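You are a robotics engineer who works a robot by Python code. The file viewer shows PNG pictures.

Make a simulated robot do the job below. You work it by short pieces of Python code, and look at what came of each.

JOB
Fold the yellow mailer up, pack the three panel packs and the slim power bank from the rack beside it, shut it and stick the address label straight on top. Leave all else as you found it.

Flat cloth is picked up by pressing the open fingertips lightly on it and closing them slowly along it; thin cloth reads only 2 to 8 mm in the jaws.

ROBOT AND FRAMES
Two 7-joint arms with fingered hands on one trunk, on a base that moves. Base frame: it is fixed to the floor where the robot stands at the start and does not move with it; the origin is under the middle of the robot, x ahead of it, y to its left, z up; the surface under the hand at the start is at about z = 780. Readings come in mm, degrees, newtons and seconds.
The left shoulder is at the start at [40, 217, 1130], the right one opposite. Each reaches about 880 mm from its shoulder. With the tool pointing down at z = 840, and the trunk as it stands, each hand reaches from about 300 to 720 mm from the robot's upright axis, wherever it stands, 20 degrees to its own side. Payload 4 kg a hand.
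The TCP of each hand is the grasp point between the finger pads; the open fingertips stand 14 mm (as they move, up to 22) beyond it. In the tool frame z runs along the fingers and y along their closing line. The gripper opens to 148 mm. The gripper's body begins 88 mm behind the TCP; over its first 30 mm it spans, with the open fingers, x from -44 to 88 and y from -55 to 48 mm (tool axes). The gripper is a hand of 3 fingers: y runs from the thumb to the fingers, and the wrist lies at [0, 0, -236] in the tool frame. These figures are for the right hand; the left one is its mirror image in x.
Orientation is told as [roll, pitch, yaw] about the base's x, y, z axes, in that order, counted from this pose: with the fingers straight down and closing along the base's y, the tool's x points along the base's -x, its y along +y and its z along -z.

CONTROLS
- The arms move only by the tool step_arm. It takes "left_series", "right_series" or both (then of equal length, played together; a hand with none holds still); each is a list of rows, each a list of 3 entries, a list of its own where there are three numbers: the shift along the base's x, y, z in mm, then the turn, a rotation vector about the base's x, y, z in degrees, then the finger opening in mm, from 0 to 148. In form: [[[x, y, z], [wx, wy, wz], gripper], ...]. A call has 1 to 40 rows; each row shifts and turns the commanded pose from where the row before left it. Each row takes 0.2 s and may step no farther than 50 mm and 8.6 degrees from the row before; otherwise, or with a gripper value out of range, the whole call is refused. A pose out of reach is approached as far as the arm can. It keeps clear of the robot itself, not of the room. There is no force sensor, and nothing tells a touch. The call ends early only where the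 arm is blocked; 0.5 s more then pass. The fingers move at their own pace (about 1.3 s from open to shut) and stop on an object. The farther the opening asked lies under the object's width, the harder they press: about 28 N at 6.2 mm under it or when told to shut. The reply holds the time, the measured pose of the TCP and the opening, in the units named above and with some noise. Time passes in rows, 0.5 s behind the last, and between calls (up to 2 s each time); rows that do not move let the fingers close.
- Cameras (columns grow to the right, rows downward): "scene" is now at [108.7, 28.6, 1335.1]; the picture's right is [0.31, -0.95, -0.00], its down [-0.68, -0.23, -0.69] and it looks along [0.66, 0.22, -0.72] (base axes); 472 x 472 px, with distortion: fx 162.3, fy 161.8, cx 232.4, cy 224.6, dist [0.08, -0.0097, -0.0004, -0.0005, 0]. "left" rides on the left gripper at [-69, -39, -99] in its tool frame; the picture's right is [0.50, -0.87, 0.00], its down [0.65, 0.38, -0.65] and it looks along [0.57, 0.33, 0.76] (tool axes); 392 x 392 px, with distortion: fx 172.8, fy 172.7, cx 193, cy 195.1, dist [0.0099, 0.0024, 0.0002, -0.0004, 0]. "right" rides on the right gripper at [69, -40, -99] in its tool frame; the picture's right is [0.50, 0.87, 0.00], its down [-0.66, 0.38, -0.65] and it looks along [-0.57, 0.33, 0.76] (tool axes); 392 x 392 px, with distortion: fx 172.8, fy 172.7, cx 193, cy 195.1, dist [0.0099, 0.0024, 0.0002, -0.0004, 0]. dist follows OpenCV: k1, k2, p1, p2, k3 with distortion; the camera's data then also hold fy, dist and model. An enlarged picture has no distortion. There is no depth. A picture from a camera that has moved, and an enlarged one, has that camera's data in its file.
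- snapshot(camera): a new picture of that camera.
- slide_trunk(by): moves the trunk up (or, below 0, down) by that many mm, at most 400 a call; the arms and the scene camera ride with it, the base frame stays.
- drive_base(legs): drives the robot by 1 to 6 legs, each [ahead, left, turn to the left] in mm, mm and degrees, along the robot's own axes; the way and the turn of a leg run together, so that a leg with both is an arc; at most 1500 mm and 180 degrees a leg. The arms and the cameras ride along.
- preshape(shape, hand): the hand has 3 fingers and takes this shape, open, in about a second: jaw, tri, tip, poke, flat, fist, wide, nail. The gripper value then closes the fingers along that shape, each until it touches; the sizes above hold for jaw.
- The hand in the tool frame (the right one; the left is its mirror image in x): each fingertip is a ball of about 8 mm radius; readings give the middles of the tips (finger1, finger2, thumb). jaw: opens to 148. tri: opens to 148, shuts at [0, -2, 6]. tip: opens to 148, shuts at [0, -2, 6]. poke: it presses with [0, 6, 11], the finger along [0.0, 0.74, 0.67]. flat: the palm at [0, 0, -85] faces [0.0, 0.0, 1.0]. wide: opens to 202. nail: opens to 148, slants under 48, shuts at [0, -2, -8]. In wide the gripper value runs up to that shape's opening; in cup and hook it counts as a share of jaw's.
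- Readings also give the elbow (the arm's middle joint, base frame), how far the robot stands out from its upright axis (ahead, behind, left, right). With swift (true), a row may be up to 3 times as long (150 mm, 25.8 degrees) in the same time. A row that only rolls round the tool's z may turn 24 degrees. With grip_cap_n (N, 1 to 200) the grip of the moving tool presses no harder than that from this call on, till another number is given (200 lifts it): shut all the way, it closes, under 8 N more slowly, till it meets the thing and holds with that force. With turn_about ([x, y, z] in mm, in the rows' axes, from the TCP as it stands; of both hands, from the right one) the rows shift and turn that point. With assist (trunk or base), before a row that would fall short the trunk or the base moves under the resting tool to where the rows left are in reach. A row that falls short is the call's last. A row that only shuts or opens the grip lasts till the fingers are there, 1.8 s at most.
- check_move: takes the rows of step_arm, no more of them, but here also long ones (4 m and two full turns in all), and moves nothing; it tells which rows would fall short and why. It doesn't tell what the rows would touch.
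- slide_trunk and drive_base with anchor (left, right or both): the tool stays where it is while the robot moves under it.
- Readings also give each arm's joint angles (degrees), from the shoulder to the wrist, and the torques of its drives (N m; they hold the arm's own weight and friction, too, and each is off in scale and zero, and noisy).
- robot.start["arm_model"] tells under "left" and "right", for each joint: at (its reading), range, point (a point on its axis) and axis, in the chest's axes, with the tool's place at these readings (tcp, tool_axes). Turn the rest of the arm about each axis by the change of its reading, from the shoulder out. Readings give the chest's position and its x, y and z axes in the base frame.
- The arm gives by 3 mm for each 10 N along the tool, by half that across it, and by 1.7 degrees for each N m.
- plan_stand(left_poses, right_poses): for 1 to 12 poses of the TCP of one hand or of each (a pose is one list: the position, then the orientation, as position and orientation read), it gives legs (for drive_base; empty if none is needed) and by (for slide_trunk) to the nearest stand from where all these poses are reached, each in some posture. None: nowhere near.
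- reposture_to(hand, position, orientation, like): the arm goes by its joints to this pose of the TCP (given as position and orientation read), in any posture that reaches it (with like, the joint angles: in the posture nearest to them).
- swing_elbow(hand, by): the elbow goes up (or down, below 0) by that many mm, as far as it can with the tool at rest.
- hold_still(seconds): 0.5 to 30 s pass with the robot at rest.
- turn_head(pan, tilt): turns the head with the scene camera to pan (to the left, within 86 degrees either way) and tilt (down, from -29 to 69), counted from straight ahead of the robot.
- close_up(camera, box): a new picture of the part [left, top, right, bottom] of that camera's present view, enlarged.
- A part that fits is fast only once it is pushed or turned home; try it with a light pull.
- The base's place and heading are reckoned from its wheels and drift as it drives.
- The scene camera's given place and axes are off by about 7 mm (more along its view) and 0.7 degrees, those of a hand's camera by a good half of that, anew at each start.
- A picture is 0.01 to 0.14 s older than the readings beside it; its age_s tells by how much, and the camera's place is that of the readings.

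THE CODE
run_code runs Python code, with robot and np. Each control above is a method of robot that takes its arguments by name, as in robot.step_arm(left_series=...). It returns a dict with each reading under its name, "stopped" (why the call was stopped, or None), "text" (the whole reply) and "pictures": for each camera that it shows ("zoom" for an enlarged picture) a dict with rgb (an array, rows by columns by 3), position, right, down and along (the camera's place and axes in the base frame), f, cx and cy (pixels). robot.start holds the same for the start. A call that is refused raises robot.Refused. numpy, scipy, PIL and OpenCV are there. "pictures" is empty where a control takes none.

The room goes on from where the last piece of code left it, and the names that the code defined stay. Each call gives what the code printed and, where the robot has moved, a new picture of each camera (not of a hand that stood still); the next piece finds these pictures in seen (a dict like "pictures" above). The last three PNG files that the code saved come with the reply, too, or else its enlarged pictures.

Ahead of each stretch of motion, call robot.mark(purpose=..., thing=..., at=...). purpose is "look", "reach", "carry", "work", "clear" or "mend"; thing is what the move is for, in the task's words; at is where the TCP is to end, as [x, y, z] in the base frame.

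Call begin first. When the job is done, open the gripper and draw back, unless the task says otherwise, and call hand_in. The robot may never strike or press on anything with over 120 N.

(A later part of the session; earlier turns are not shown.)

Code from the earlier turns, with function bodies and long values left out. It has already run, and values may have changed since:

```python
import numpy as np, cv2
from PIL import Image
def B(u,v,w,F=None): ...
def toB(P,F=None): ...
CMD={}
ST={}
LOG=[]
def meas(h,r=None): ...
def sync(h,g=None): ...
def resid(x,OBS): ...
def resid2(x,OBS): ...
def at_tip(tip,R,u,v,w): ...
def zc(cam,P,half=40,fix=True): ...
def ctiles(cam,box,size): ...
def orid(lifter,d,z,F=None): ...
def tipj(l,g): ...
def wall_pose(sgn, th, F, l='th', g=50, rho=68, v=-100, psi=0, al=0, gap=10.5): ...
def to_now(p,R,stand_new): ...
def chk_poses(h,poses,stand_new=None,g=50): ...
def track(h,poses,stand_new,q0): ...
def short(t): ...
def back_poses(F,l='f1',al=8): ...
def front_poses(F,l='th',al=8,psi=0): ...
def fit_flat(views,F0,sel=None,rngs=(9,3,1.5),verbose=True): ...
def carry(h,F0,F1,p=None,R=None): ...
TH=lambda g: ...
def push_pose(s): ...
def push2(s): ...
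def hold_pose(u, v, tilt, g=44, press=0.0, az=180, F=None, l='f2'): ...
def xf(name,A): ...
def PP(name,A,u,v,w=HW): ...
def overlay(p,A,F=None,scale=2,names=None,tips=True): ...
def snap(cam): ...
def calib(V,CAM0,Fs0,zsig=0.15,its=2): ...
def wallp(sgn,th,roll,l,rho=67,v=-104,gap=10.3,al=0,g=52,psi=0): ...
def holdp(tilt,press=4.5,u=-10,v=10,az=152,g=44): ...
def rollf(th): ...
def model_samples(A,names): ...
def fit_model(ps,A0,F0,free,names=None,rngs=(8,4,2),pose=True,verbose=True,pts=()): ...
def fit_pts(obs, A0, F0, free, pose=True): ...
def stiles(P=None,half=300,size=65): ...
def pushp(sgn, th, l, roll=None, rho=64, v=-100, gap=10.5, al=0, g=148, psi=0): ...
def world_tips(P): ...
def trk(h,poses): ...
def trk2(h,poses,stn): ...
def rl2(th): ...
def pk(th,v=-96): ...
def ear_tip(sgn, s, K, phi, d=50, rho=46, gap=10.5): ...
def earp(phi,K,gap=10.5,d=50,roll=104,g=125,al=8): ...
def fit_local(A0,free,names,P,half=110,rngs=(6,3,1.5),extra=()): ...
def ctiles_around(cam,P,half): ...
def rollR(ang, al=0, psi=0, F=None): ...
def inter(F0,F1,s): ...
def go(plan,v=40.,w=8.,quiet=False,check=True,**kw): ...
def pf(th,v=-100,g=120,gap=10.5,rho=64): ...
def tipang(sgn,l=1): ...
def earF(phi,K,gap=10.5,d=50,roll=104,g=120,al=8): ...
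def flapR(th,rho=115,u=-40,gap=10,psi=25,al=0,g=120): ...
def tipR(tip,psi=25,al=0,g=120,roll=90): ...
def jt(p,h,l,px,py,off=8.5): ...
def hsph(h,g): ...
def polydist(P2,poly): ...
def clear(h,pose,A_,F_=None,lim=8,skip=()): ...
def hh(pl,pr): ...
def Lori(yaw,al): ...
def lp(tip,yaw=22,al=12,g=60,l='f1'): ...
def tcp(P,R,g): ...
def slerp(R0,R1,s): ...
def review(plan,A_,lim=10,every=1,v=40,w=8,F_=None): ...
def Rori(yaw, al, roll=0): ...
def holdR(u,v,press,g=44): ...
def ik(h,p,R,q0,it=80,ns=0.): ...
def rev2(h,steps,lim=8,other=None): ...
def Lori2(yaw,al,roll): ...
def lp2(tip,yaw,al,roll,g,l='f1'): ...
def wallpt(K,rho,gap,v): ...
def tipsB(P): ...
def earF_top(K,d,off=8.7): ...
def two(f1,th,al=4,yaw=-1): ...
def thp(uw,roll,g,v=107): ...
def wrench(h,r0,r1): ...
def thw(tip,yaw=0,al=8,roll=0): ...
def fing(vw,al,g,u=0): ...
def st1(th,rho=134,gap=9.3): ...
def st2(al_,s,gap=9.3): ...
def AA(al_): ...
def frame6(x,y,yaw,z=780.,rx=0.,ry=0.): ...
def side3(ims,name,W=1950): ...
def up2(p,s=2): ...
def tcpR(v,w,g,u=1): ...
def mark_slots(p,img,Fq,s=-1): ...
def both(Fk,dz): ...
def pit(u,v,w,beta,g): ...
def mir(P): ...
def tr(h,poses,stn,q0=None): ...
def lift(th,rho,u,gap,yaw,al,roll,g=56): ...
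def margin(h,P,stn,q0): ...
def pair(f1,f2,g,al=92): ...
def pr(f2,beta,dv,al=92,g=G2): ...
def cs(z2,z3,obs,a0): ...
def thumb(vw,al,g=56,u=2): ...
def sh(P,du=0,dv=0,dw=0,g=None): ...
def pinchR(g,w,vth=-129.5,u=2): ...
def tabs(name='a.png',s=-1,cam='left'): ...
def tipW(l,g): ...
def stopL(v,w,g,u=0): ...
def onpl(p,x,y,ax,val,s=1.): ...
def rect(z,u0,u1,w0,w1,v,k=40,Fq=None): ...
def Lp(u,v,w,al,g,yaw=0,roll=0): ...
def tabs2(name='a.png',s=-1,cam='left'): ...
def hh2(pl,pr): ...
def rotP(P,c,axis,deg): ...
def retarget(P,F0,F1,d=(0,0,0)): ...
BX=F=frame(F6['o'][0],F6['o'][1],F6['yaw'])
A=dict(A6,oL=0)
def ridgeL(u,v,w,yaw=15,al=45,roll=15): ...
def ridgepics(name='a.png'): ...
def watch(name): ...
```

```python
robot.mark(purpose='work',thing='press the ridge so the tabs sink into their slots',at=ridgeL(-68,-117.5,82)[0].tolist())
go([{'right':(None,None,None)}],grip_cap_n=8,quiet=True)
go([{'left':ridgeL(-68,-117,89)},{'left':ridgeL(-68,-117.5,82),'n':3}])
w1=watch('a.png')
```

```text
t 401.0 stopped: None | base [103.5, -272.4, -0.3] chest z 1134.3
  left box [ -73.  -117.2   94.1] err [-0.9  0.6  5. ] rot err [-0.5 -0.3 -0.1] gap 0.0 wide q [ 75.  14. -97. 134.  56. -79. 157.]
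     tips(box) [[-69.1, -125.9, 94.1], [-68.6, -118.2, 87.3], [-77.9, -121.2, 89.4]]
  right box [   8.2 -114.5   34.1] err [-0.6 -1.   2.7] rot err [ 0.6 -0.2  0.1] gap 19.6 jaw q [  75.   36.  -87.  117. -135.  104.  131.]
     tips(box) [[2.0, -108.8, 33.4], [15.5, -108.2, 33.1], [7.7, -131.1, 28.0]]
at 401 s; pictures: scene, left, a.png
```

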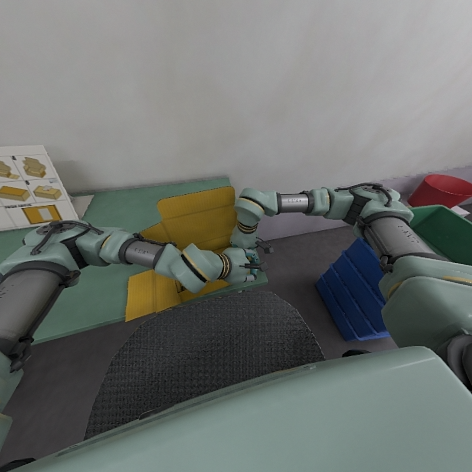

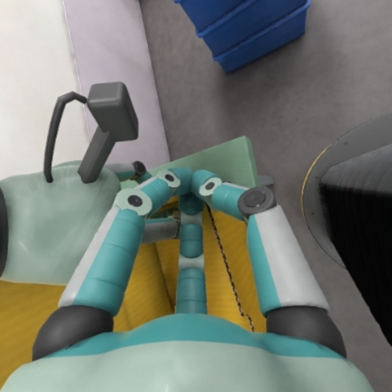

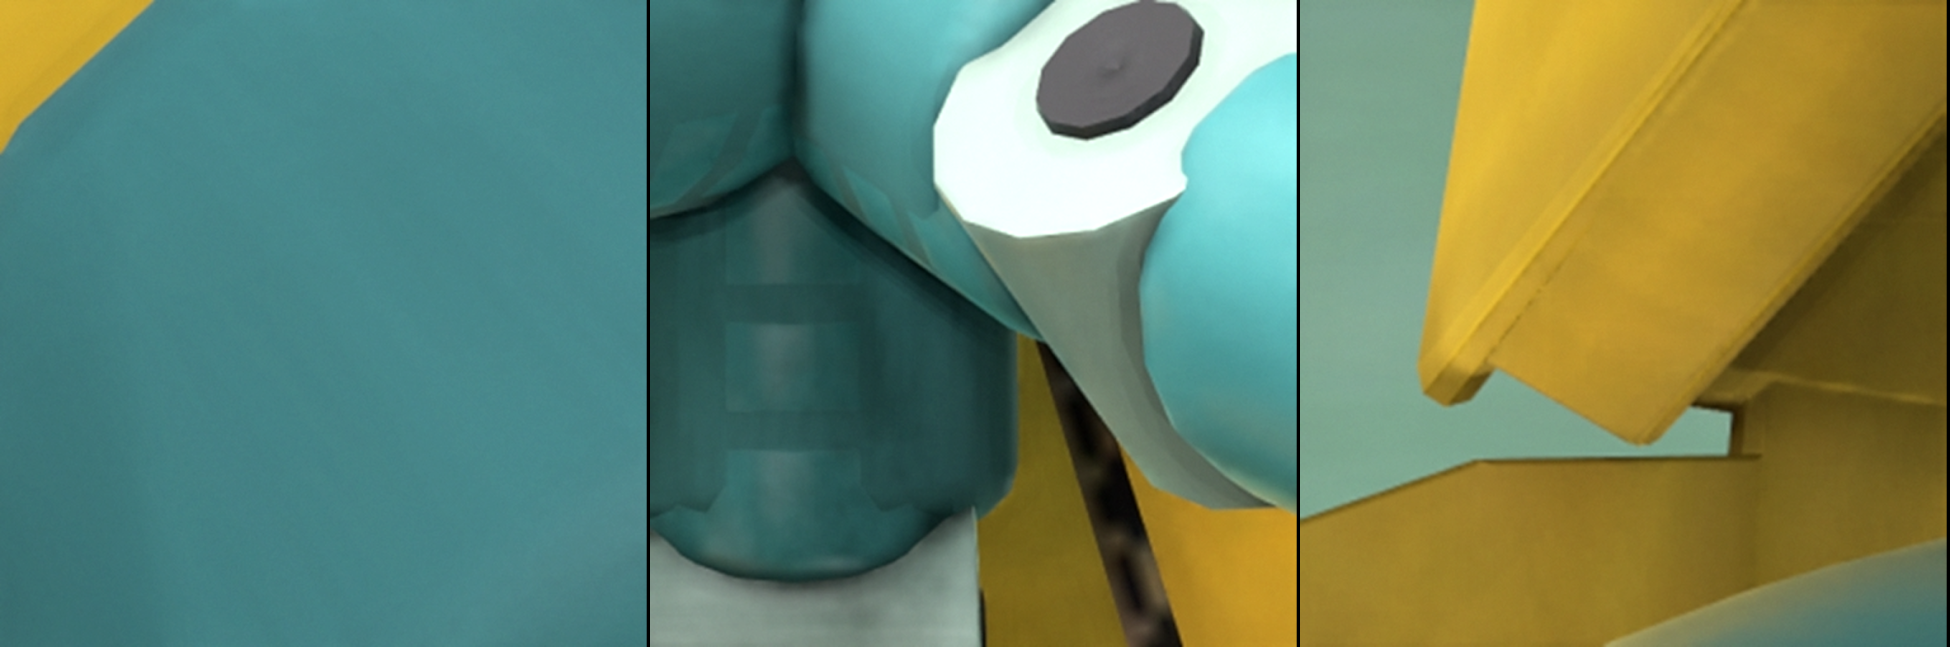

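```python
go([{'left':ridgeL(-67,-116,77),'n':3}])
def watch(name):
    zs=[zc('right',B(-60,-118,80),25),zc('right',B(72,-117,78),12)]
    side3([np.clip(up2(z).astype(float)*1.3,0,255).astype(np.uint8) for z in zs],name); return zs
w2=watch('a.png'); print(wrench('left',LOG[-4],LOG[-1]))
```

```text
t 402.0 stopped: None | base [103.4, -272.4, -0.3] chest z 1135.3
  left box [ -71.9 -115.7   93. ] err [-0.8  0.6  8.9] rot err [-0.7 -0.4 -0.2] gap 0.0 wide q [ 74.  15. -97. 134.  55. -78. 157.]
     tips(box) [[-70.7, -125.4, 92.6], [-66.9, -117.6, 88.4], [-76.8, -119.8, 88.3]]
  right box [   8.1 -114.2   34.1] err [-0.7 -0.7  2.7] rot err [ 0.5 -0.2  0.1] gap 19.6 jaw q [  75.   36.  -87.  117. -135.  104.  131.]
     tips(box) [[1.9, -108.6, 33.4], [15.4, -108.0, 33.1], [7.6, -130.9, 28.1]]
(array([-5.9,  1.6, -5.6, -3.8,  1.6, -0.7, -0. ]), array([  2.7,  -3.7, -21.1]), array([-1.1, -0.3,  0.4]))
at 402 s; pictures: scene, a.png
```

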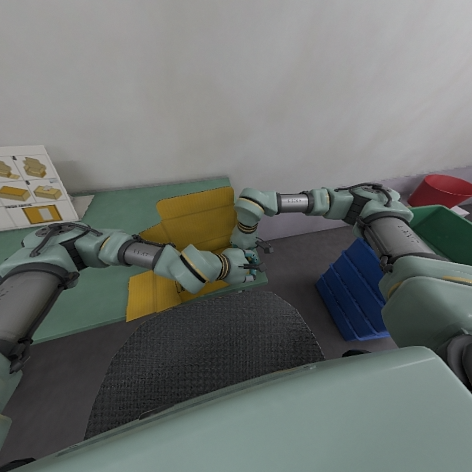

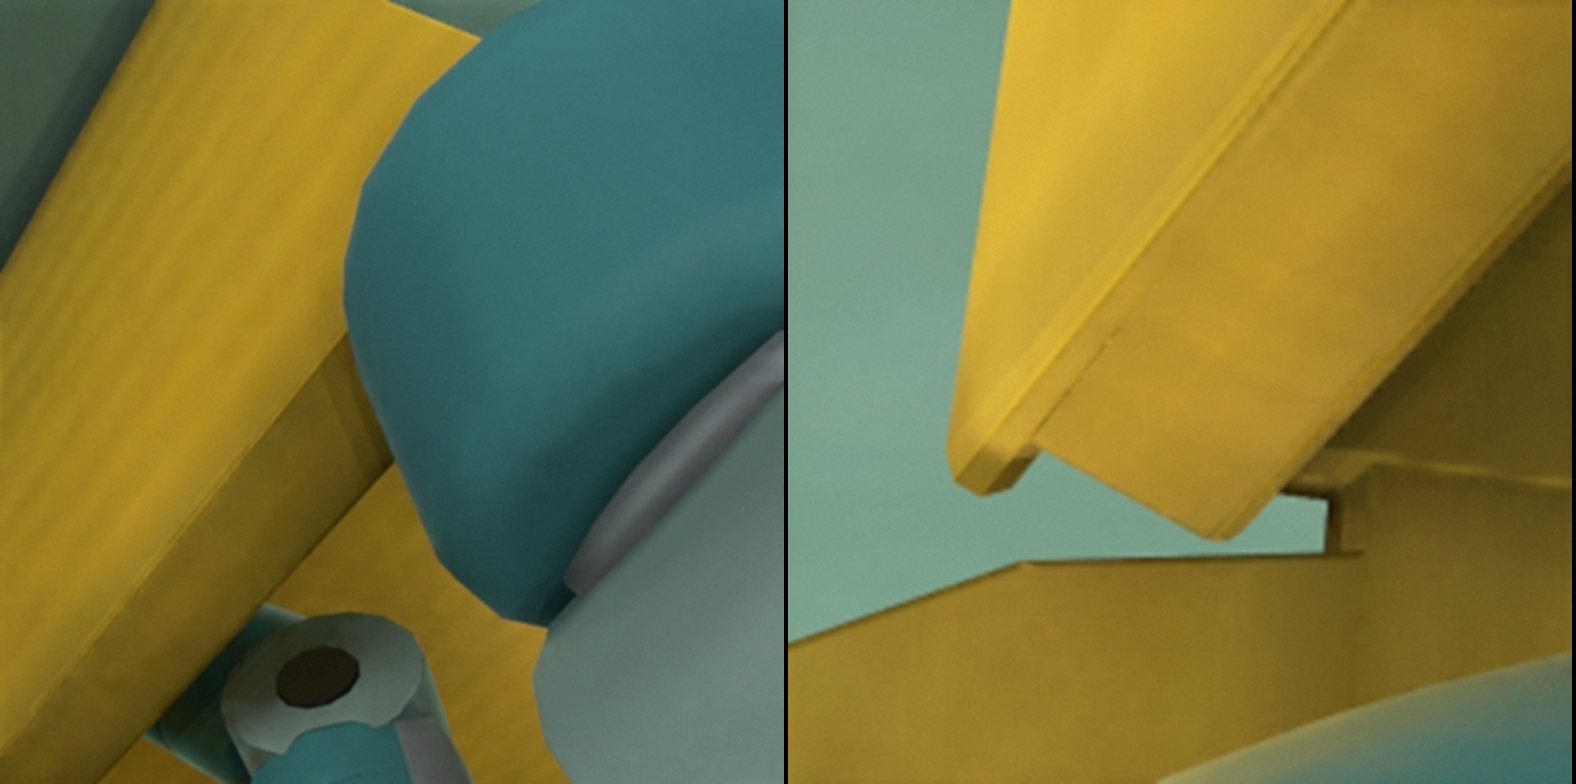

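```python
def spreadL(v,w,g,al=50,u=0):
    R=Lori2(0,al,0); mid=(tipW('f1',140)+tipW('th',140))/2; return (B(u,v,w)-R@mid,R,float(g))
PRm=(*meas('right'),12.)
W=[ridgeL(-67,-112,100),ridgeL(-55,-50,112),(spreadL(30,100,60)),spreadL(52,92,118),spreadL(52,62,122),spreadL(52,62,134),spreadL(52,62,143)]
rev2('left',[(w,{}) for w in W],other=PRm)
print(tipsB(W[-1]))
```

```text
[-71, -112, 107]  [72, 15, -91, 134, 61, -82, 153] hh 11 {} 
   [-59, -50, 119]  [69, 27, -85, 141, 66, -82, 146] hh 28 {} 
   [0, 4, 130]  [78, 39, -85, 127, 94, -63, 83] hh 52 {} 
   [0, 26, 122]  [76, 43, -84, 128, 95, -63, 80] hh 53 {} f1.m/lid:1 f1.d/lid:2 f1.p/lid:6 f1.tip/lid:7
   [0, 26, 92]  [70, 42, -83, 127, 91, -62, 78] hh 50 {} th.d/F:1 f1.d/lid:1 f1.m/lid:1 f1.d/K:1 th.m/F:3 f1.m/K:3 f1.p/lid:6
   [0, 26, 92]  [69, 42, -82, 127, 91, -64, 78] hh 45 {} th.d/F:-3 f1.d/lid:-2 f1.d/K:-2 f1.m/lid:-2 th.m/F:0 f1.m/K:0 th.tip/F:1
   [0, 26, 92]  [68, 42, -81, 127, 92, -65, 78] hh 42 {} th.d/F:-5 f1.d/lid:-5 f1.d/K:-5 f1.m/lid:-5 th.tip/F:-3 f1.tip/K:-2 th.m/F:-2
[[69, 53, 62], [0, -39, 138], [-69, 53, 62]]
at 402 s; pictures: none, as the robot has not moved
```

```python
W=[ridgeL(-67,-113,98),ridgeL(-55,-50,112),spreadL(30,102,60),spreadL(52,92,112,u=-1),spreadL(52,62,112,u=-1)]
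robot.mark(purpose='mend',thing='spread front and back wall of the yellow mailer slightly',at=W[-1][0].tolist())
go([{'left':w,'ramp':True} for w in W[:-1]]+[{'left':W[-1],'n':2}])
zs=[zc('scene',B(0,50,70),110),zc('left',B(-30,-113,3),25),zc('right',B(-74,-118,78),8)]
side3([up2(z) for z in zs],'a.png')
```

```text
t 405.3 stopped: None | base [103.5, -272.4, -0.3] chest z 1134.4
  left box [-3.  29.2 91. ] err [-2.   3.2 -0.7] rot err [-0.2  0.2 -0.1] gap 107.5 wide q [  87.   42. -105.  129.   84.  -45.   81.]
     tips(box) [[-3.3, -23.6, 127.5], [52.5, 48.7, 66.0], [-58.3, 50.2, 65.3]]
  right box [   8.2 -114.3   34.1] err [-0.6 -0.8  2.7] rot err [ 0.5 -0.1  0.1] gap 16.9 jaw q [  75.   36.  -87.  117. -135.  104.  131.]
     tips(box) [[3.6, -107.3, 33.5], [16.6, -108.7, 32.4], [7.6, -129.5, 28.3]]
at 405 s; pictures: scene, left, a.png
```

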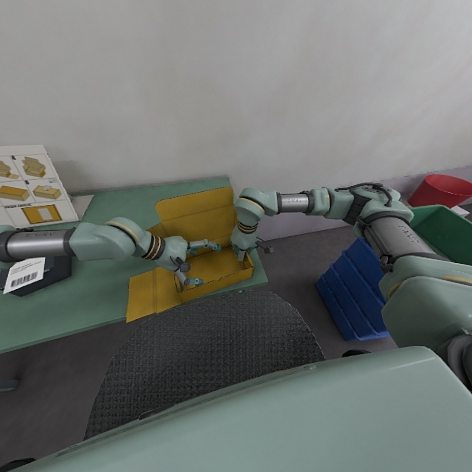

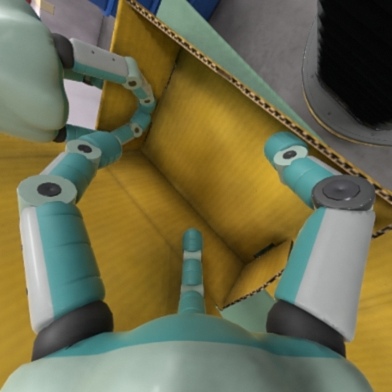

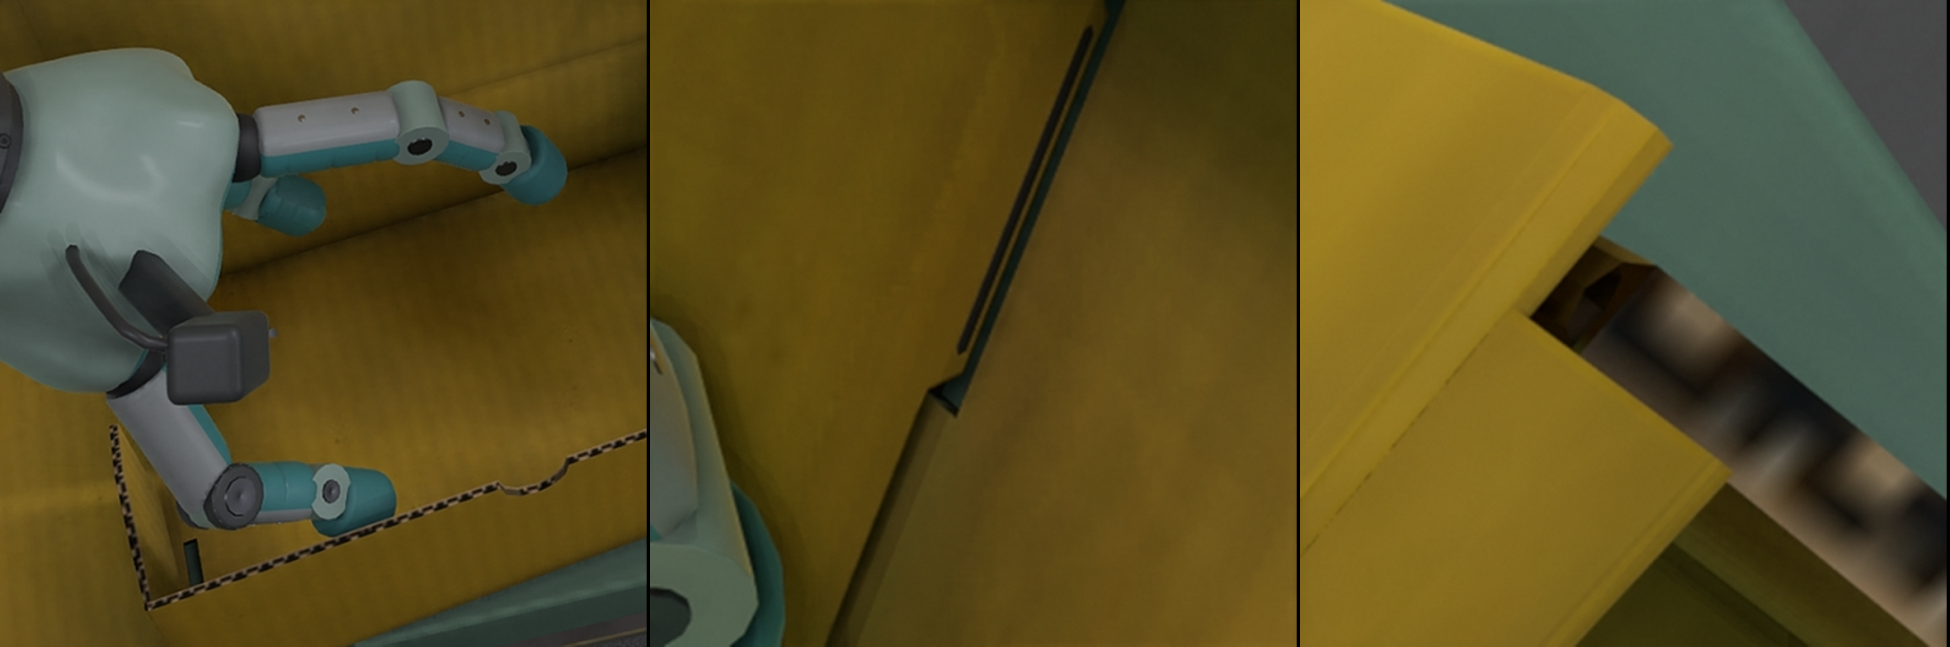

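```python
za=zc('left',B(-27,-113,3),8); zb=zc('left',B(-54,-113,3),8)
c=toB(za['position']); print(c,np.degrees(np.arctan2(c[2]-2.6,c[1]+113)))
ims=[rect(za,-38,-16,-4,10,-113.5),rect(zb,-65,-43,-4,10,-113.5)]
ims=[np.clip(i.astype(float)*1.8,0,255).astype(np.uint8) for i in ims]
for i in ims:
    for k in range(0,i.shape[0],40): i[k,:25]=255
Image.fromarray(np.hstack(ims)).save('a.png')
```

```text
[-76.6  61.7 194.1] 47.617758761389425
at 405 s; pictures: a.png
```

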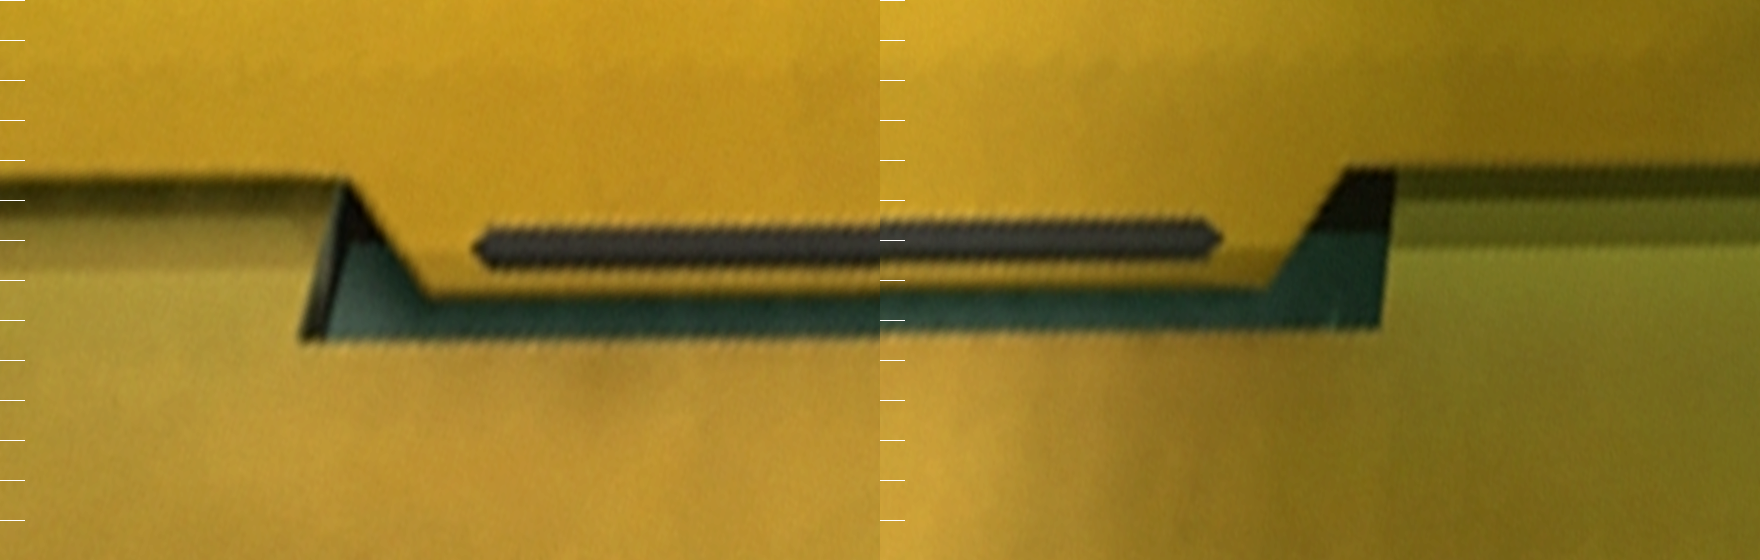

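```python
for i,r in enumerate(LOG):
    if 300<r['time_s']<340:
        print(i,r['time_s'],r['stopped'] and 'STOP',np.round(r['right_position']),np.round(r['right_orientation']),r['right_finger_gap'],list(r['pictures']))
```

```text
82 300.2 None [ 567. -505.  814.] [-0.  0.  6.] 24.3 []
83 302.5 None [ 501. -386.  816.] [-0.  0.  6.] 20.1 []
84 304.8 None [ 496. -380.  882.] [-0.  0.  6.] 45.3 []
85 307.7 None [ 501. -386.  812.] [-0.  0.  6.] 24.5 []
86 309.8 None [ 500. -385.  805.] [-0.  0.  6.] 22.8 []
87 311.8 None [ 504. -412.  862.] [ -2. -22.   0.] 119.0 []
88 314.5 None [ 498. -373.  882.] [-0.  0.  6.] 61.1 []
89 316.4 None [ 498. -372.  817.] [-0.  0.  6.] 56.2 []
90 318.0 None [ 503. -416.  884.] [0. 0. 6.] 56.2 []
91 319.6 None [ 502. -419.  873.] [ 0. -0.  6.] 57.1 []
92 320.8 None [ 503. -426.  881.] [0. 0. 5.] 54.6 []
93 322.2 None [ 503. -427.  872.] [ 0. -0.  5.] 57.3 []
94 323.6 None [ 504. -436.  872.] [2. 0. 6.] 56.9 []
95 332.6 None [ 505. -429.  887.] [-0.  0.  5.] 56.2 []
96 334.9 STOP [ 502. -370.  865.] [-4. -0.  5.] 54.4 []
97 337.6 None [ 501. -425.  910.] [32. -0.  5.] 57.0 []
at 405 s; pictures: none, as the robot has not moved
```

```python
import os,glob,json
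print(os.getcwd())
fs=sorted(glob.glob('*.png'),key=os.path.getmtime)
print(len(fs),fs[-30:])
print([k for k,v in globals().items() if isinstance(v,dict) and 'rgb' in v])
```

```text
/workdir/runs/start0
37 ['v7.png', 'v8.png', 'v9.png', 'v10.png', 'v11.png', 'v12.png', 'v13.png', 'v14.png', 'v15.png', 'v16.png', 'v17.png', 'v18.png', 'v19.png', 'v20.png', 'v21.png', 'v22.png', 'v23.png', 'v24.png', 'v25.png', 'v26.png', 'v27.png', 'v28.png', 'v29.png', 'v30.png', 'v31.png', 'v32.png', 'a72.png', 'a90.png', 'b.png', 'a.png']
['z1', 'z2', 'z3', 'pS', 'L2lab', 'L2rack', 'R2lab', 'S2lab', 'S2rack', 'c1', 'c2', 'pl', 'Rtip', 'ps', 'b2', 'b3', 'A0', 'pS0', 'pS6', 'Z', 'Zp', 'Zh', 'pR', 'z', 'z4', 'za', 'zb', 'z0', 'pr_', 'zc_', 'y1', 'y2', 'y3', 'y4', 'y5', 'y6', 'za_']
at 405 s; pictures: none, as the robot has not moved
```

View /workdir/runs

```text
888M	/workdir/runs
888M	/workdir/runs/start0
536K	/workdir/runs/start0/a.png
984K	/workdir/runs/start0/a72.png
988K	/workdir/runs/start0/a90.png
1.1M	/workdir/runs/start0/b.png
652K	/workdir/runs/start0/c.png
4.0K	/workdir/runs/start0/now.json
565M	/workdir/runs/start0/pics
0	/workdir/runs/start0/printed.txt
1.2M	/workdir/runs/start0/v1.png
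1.2M	/workdir/runs/start0/v10.png
1.3M	/workdir/runs/start0/v11.png
1.3M	/workdir/runs/start0/v12.png
1.3M	/workdir/runs/start0/v13.png
1.4M	/workdir/runs/start0/v14.png
1.4M	/workdir/runs/start0/v15.png
1.3M	/workdir/runs/start0/v16.png
1.4M	/workdir/runs/start0/v17.png
1.4M	/workdir/runs/start0/v18.png
1.3M	/workdir/runs/start0/v19.png
1.3M	/workdir/runs/start0/v2.png
812K	/workdir/runs/start0/v20.png
840K	/workdir/runs/start0/v21.png
1.5M	/workdir/runs/start0/v22.png
1.5M	/workdir/runs/start0/v23.png
864K	/workdir/runs/start0/v24.png
1.4M	/workdir/runs/start0/v25.png
1.3M	/workdir/runs/start0/v26.png
1.3M	/workdir/runs/start0/v27.png
1.5M	/workdir/runs/start0/v28.png
1.4M	/workdir/runs/start0/v29.png
1.3M	/workdir/runs/start0/v3.png
1.5M	/workdir/runs/start0/v30.png
1.7M	/workdir/runs/start0/v31.png
1.2M	/workdir/runs/start0/v32.png
1.2M	/workdir/runs/start0/v4.png
1.3M	/workdir/runs/start0/v5.png
1.4M	/workdir/runs/start0/v6.png
1.4M	/workdir/runs/start0/v7.png
1.4M	/workdir/runs/start0/v8.png
1.2M	/workdir/runs/start0/v9.png
```

```python
fs=sorted(os.listdir('pics'))
print(len(fs),fs[:6])
import re
num=[(int(re.match(r'(\d+)',f).group(1)),f) for f in fs if re.match(r'\d+',f) and f.endswith('.png')]
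print([f for n,f in sorted(num) if 1560<n<1800 and 'zoom' not in f])
```

```text
5300 ['000_left.json', '000_left.png', '000_right.json', '000_right.png', '000_scene.json', '000_scene.png']
['1561_scene.png', '1566_scene.png', '1579_scene.png', '1581_left.png', '1583_left.png', '1583_right.png', '1583_scene.png', '1586_scene.png', '1588_left.png', '1590_right.png', '1592_left.png', '1592_right.png', '1592_scene.png', '1595_left.png', '1599_left.png', '1601_left.png', '1603_left.png', '1603_right.png', '1603_scene.png', '1604_scene.png', '1606_right.png', '1608_left.png', '1610_scene.png', '1624_left.png', '1624_right.png', '1624_scene.png', '1626_left.png', '1626_right.png', '1626_scene.png', '1629_scene.png', '1642_left.png', '1644_left.png', '1646_right.png', '1648_left.png', '1648_right.png', '1648_scene.png', '1651_scene.png', '1700_scene.png', '1702_right.png', '1704_left.png', '1706_left.png', '1706_right.png', '1706_scene.png', '1709_scene.png', '1711_right.png', '1713_left.png', '1715_left.png', '1715_right.png', '1715_scene.png', '1718_scene.png', '1720_right.png', '1722_left.png', '1724_scene.png', '1737_left.png', '1737_right.png', '1737_scene.png', '1740_scene.png', '1742_right.png', '1744_left.png', '1746_left.png', '1746_right.png', '1746_scene.png', '1749_scene.png', '1751_right.png', '1753_left.png', '1755_left.png', '1755_right.png', '1755_scene.png', '1758_scene.png', '1760_right.png', '1762_left.png', '1764_left.png', '1764_right.png', '1764_scene.png', '1767_scene.png', '1769_right.png', '1771_left.png', '1773_left.png', '1773_right.png', '1773_scene.png', '1777_scene.png', '1781_left.png', '1781_right.png', '1781_scene.png', '1782_scene.png', '1795_scene.png', '1797_right.png', '1799_left.png']
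at 405 s; pictures: none, as the robot has not moved
```

```python
def L_(n):
    f=[f for k,f in num if k==n]; return np.array(Image.open('pics/'+f[0]).convert('RGB').resize((390,390))) if f else np.zeros((390,390,3),np.uint8)
rows=[]
for a in (1719,1741,1750,1759,1768):
    rows.append(np.hstack([L_(a),L_(a+2),L_(a+4)]))
Image.fromarray(np.vstack(rows)).save('a.png')
print(open('pics/1741_zoom.json').read()[:400])
```

```text
{"position": [210.2, -295.1, 1335.0], "right": [-0.2137, -0.9769, 0.0017], "down": [-0.7274, 0.1579, -0.6678], "along": [0.6521, -0.1439, -0.7443], "f": 2724.4, "cx": -58.1, "cy": -538.4, "age_s": 0.021}
at 405 s; pictures: a.png
```

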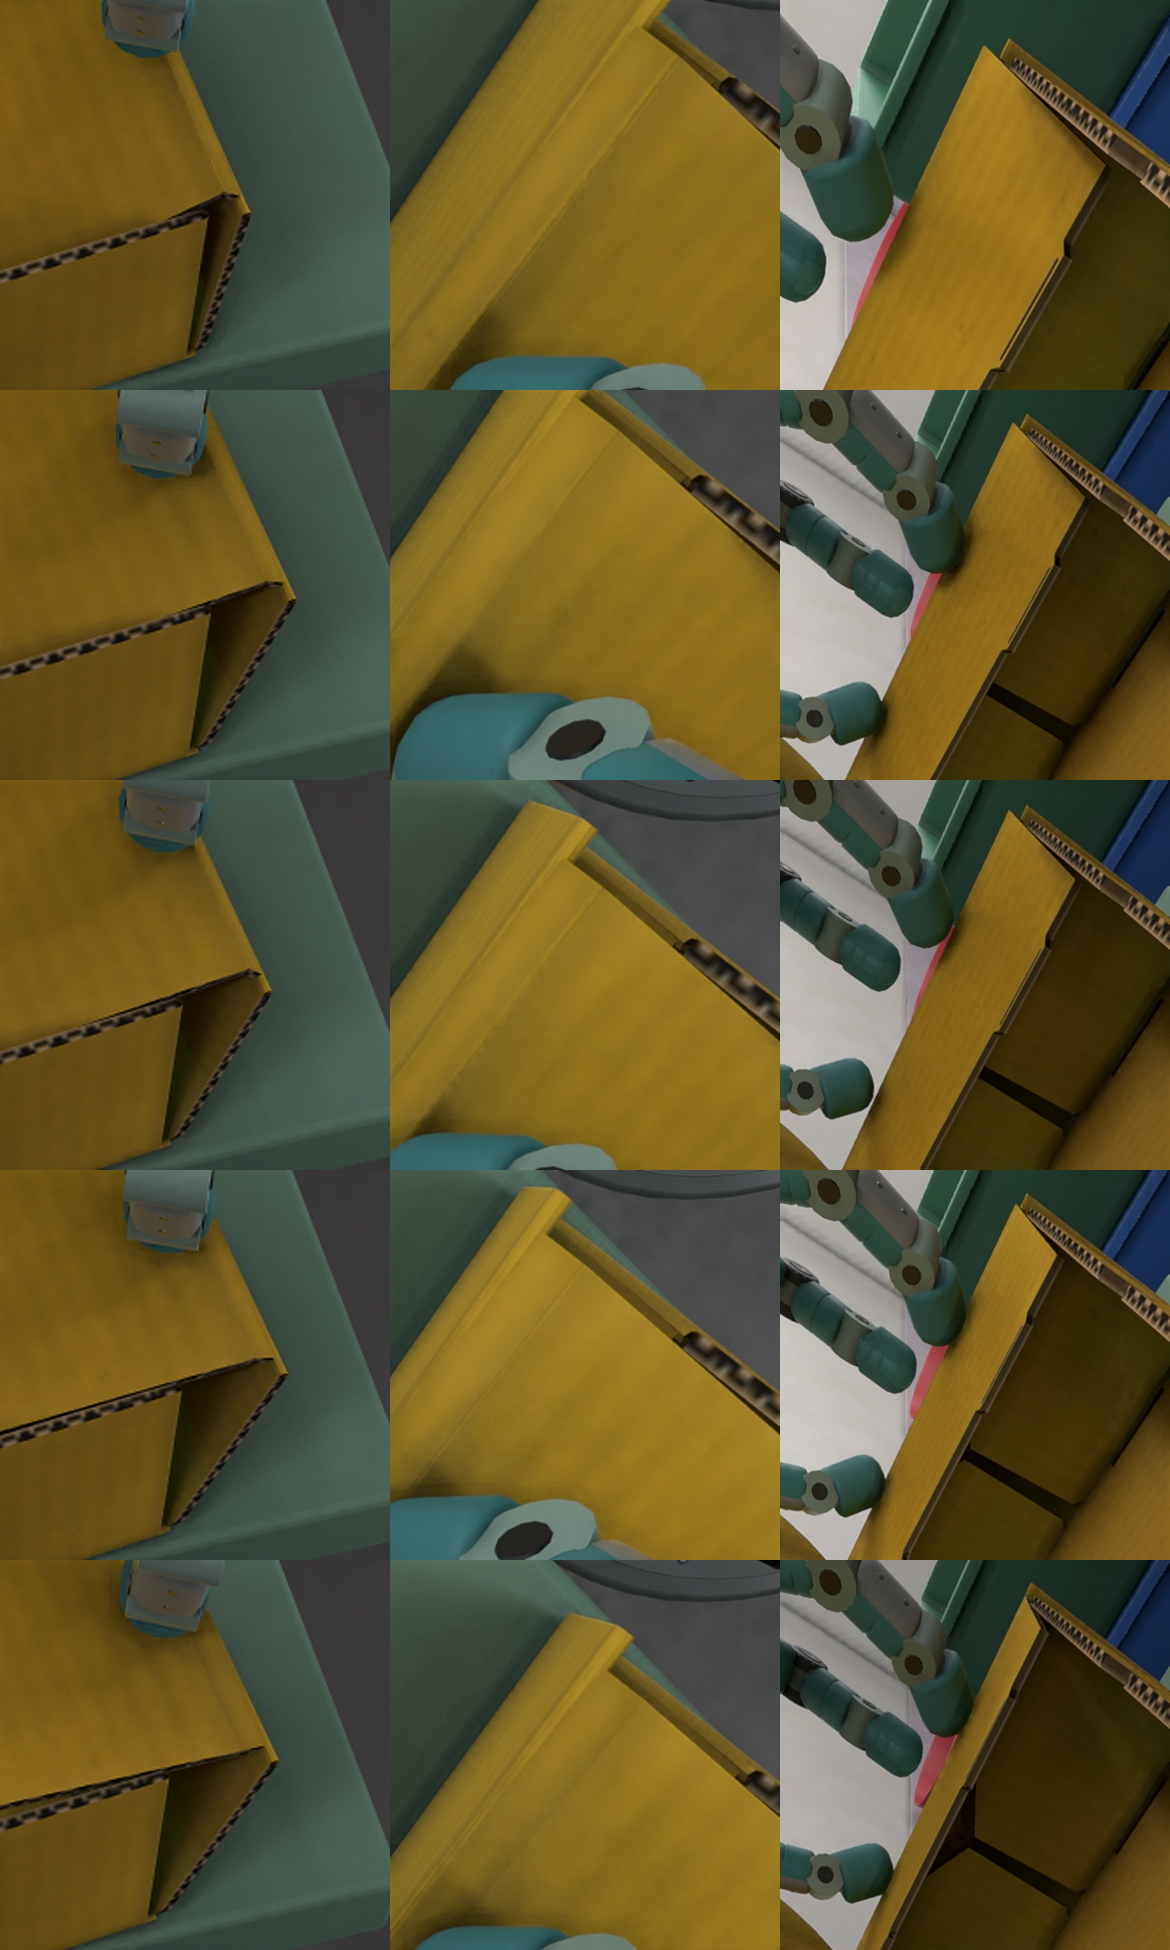

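```python
P=CMD['left']
go([{'left':sh(P,2,0,0,140),'n':4,'ramp':True}])
def watch(name='a.png'):
    zs=[zc('right',B(-74,-118,78),8),zc('right',B(72,-117,78),12),zc('left',B(-40,-113,3),20)]
    side3([np.clip(up2(z).astype(float)*1.3,0,255).astype(np.uint8) for z in zs],name); return zs
w3=watch()
```

```text
t 407.6 stopped: None | base [103.4, -272.4, -0.3] chest z 1134.4
  left box [-0.  26.5 92.9] err [-1.   0.5  1.2] rot err [-0.2  0.2 -0.1] gap 139.8 wide q [  88.   42. -105.  128.   85.  -45.   80.]
     tips(box) [[0.7, -37.5, 138.9], [67.1, 52.1, 63.3], [-67.0, 52.5, 63.4]]
  right box [   8.2 -114.4   33.5] err [-0.6 -0.9  2.1] rot err [ 0.5 -0.1  0.1] gap 18.3 jaw q [  75.   36.  -87.  117. -135.  104.  131.]
     tips(box) [[3.6, -107.4, 32.9], [16.6, -108.8, 31.8], [7.6, -129.6, 27.7]]
at 408 s; pictures: scene, left, a.png
```

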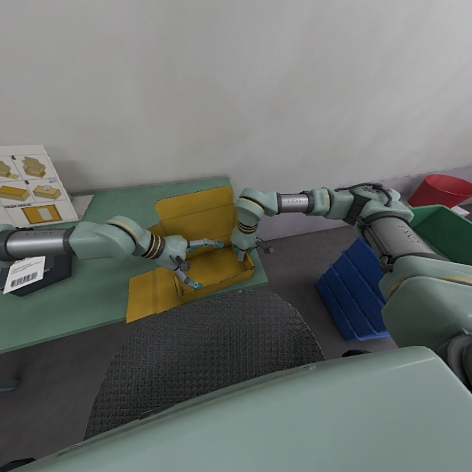

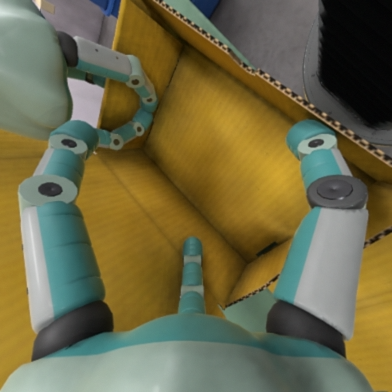

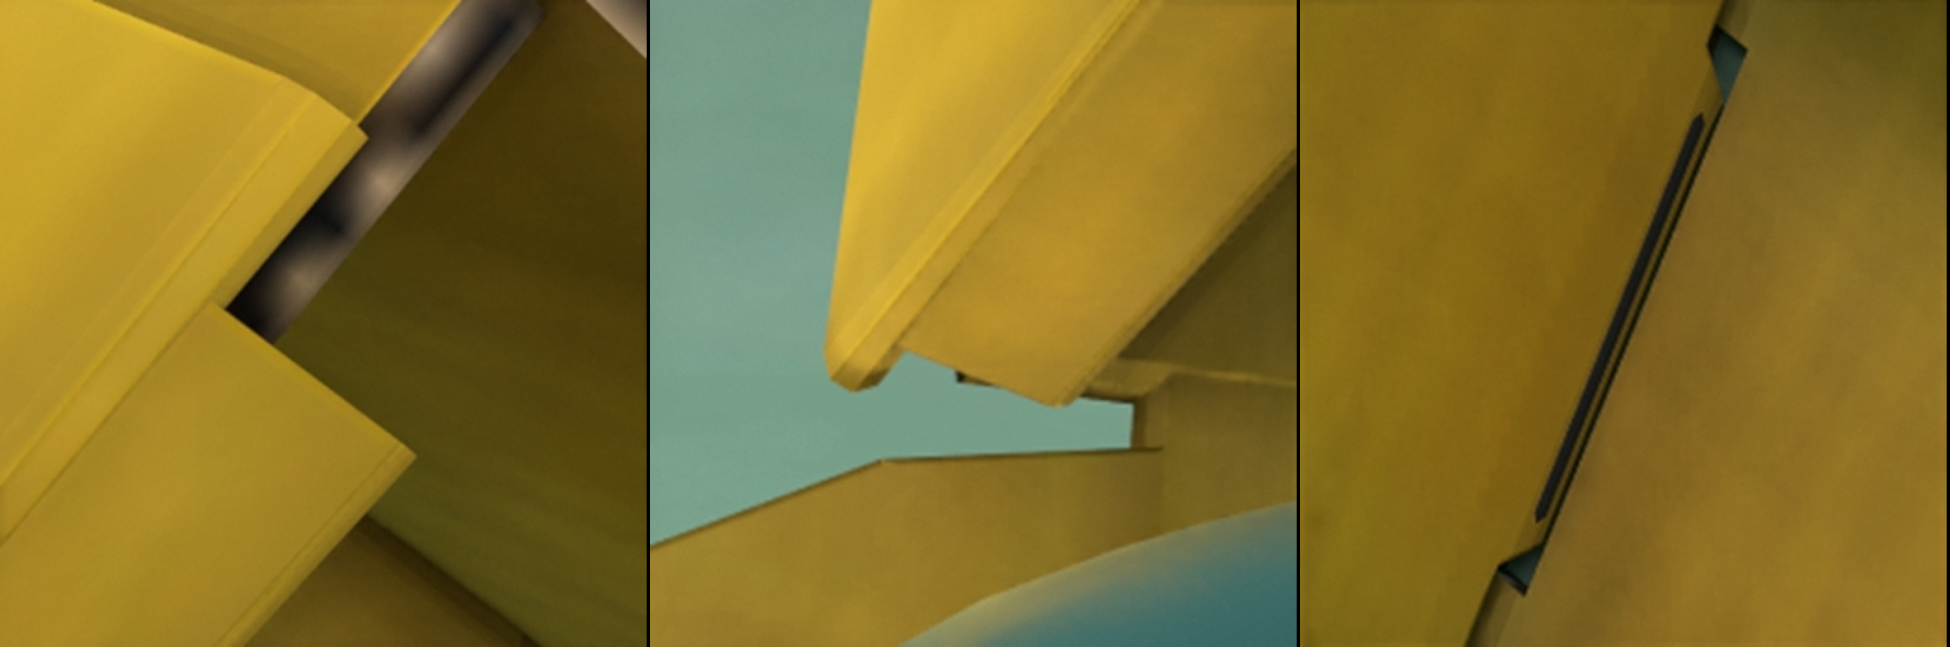

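```python
pics=[stiles(half=330),ctiles('left',[90,0,392,330],70),ctiles('right',[100,0,340,260],80)]
A6,F6=fit6(pics,dict(A,oR=90.5,sR=78,iR=102,F=83,K=90),BX,['F','K','lid','oL'],rngs=(8,4,2))
def tabrect(name='a.png',s=-1,cam='left'):
    za=zc(cam,B(-27,s*113,3),8); zb=zc(cam,B(-54,s*113,3),8)
    c=toB(za['position']); print('elev',np.degrees(np.arctan2(c[2]-2.6,abs(c[1]-s*113))))
    ims=[rect(za,-38,-16,-4,10,s*113.5),rect(zb,-65,-43,-4,10,s*113.5)]
    ims=[np.clip(i.astype(float)*1.8,0,255).astype(np.uint8) for i in ims]
    for i in ims:
        for k in range(0,i.shape[0],40): i[k,:25]=255
    Image.fromarray(np.hstack(ims)).save(name)
tabrect()
zs=[zc('left',B(74,-116,76),10),zc('scene',B(-74,-118,70),30),zc('left',B(-74,-116,76),20)]
side3([np.clip(up2(z).astype(float)*1.3,0,255).astype(np.uint8) for z in zs],'b.png')
```

```text
fit {'F': 83.3, 'K': 96.5, 'lid': -7.8, 'oL': 0.9} [ 502.6 -288.7  780.5] 7.8 rx,ry -0.2 0.4 n {'base': 33, 'F': 17, 'K': 3, 'lid': 2, 'tuck': 29, 'eFL': 2, 'eKL': 5, 'dL': 2, 'oL': 10, 'iL': 24, 'eFR': 1, 'eKR': 3, 'oR': 21, 'sR': 6, 'iR': 11} med 0.44
elev 47.965675733444115
at 408 s; pictures: a.png, b.png
```

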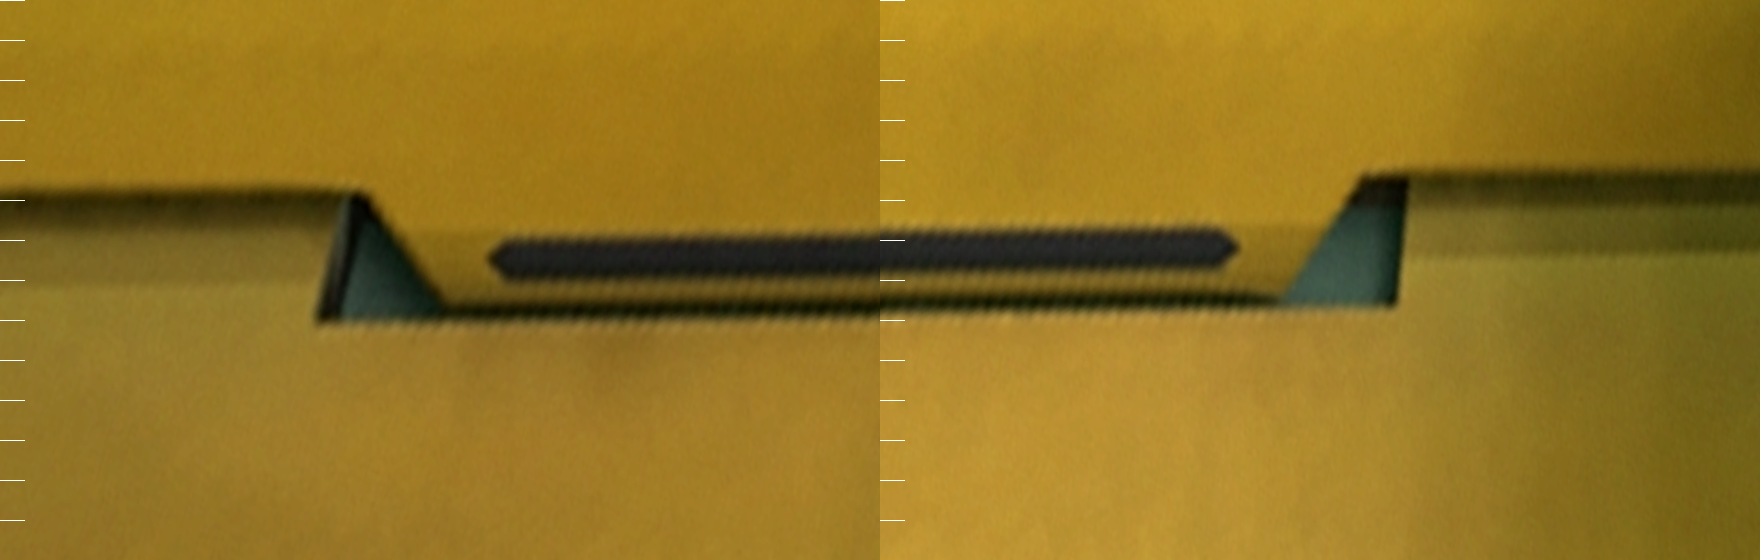

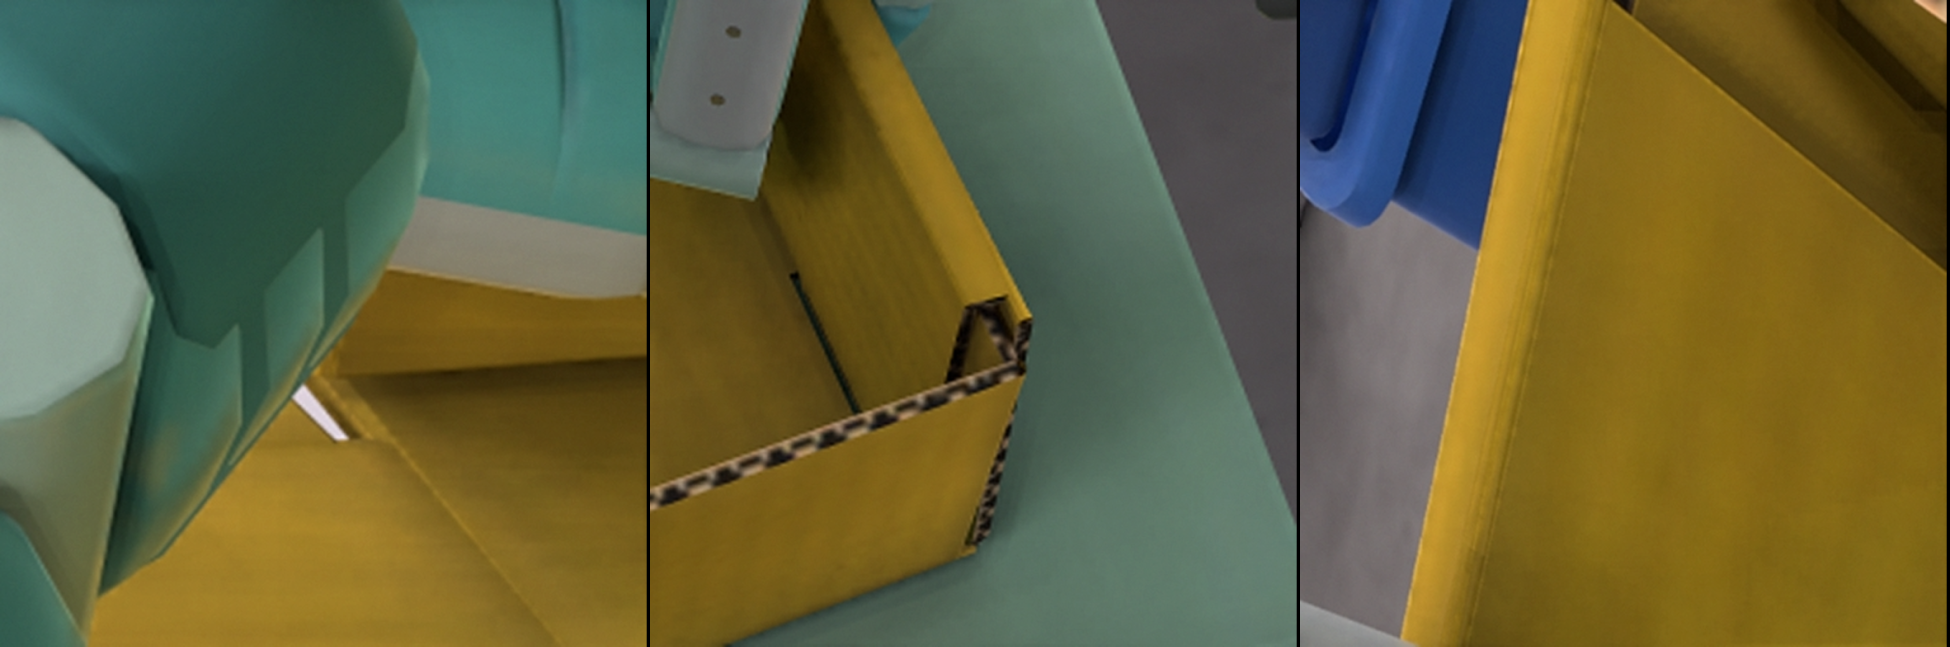

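```python
A.update(F=83.3,K=90,lid=-1,sR=77,iR=103,oR=90.5)
P=CMD['left']
W=[sh(P,0,4,32,110),spreadL(25,108,40),ridgeL(-55,-45,114)]
robot.mark(purpose='work',thing='press the ridge so the tabs sink into their slots',at=ridgeL(-66,-116,80)[0].tolist())
go([{'left':W[0],'n':2},{'left':W[1],'n':2},{'left':W[2],'v':25}],grip_cap_n=200,quiet=True)
print(ST['left_finger_gap'])
if ST['left_finger_gap']<8:
    go([{'left':ridgeL(-66,-100,105),'n':2},{'left':ridgeL(-66,-116,92),'n':2},{'left':ridgeL(-66,-116.5,78),'n':4}])
    w4=watch()
```

```text
62.6
at 410 s; pictures: scene, left
```

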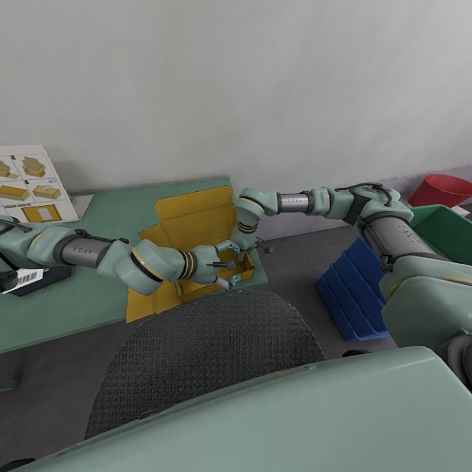

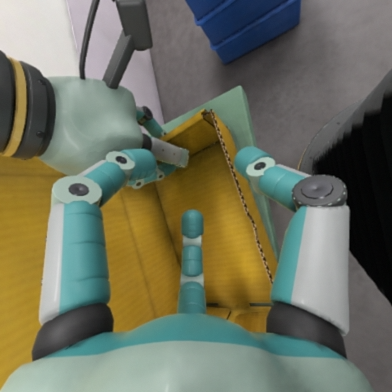

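```python
go([{'left':ridgeL(-66,-70,108),'n':6}],quiet=True); print(ST['left_finger_gap'])
if ST['left_finger_gap']<8:
    go([{'left':ridgeL(-66,-102,103)},{'left':ridgeL(-66,-116,92),'n':2},{'left':ridgeL(-66,-116.5,78),'n':4}])
    w4=watch()
```

```text
0.0
t 414.9 stopped: None | base [103.5, -272.4, -0.3] chest z 1136.4
  left box [ -71.8 -115.9   93.7] err [-1.7  0.9  8.6] rot err [-0.8 -0.3 -0.4] gap 0.0 wide q [ 76.  14. -98. 134.  55. -77. 158.]
     tips(box) [[-69.7, -124.7, 93.5], [-67.4, -117.7, 87.7], [-76.6, -119.8, 89.3]]
  right box [   7.7 -115.3   33. ] err [-1.1 -1.8  1.6] rot err [ 0.5 -0.2  0.1] gap 18.0 jaw q [  75.   36.  -87.  117. -135.  103.  131.]
     tips(box) [[3.1, -108.3, 32.4], [15.6, -107.3, 30.7], [7.1, -130.6, 27.2]]
at 415 s; pictures: scene, left, a.png
```

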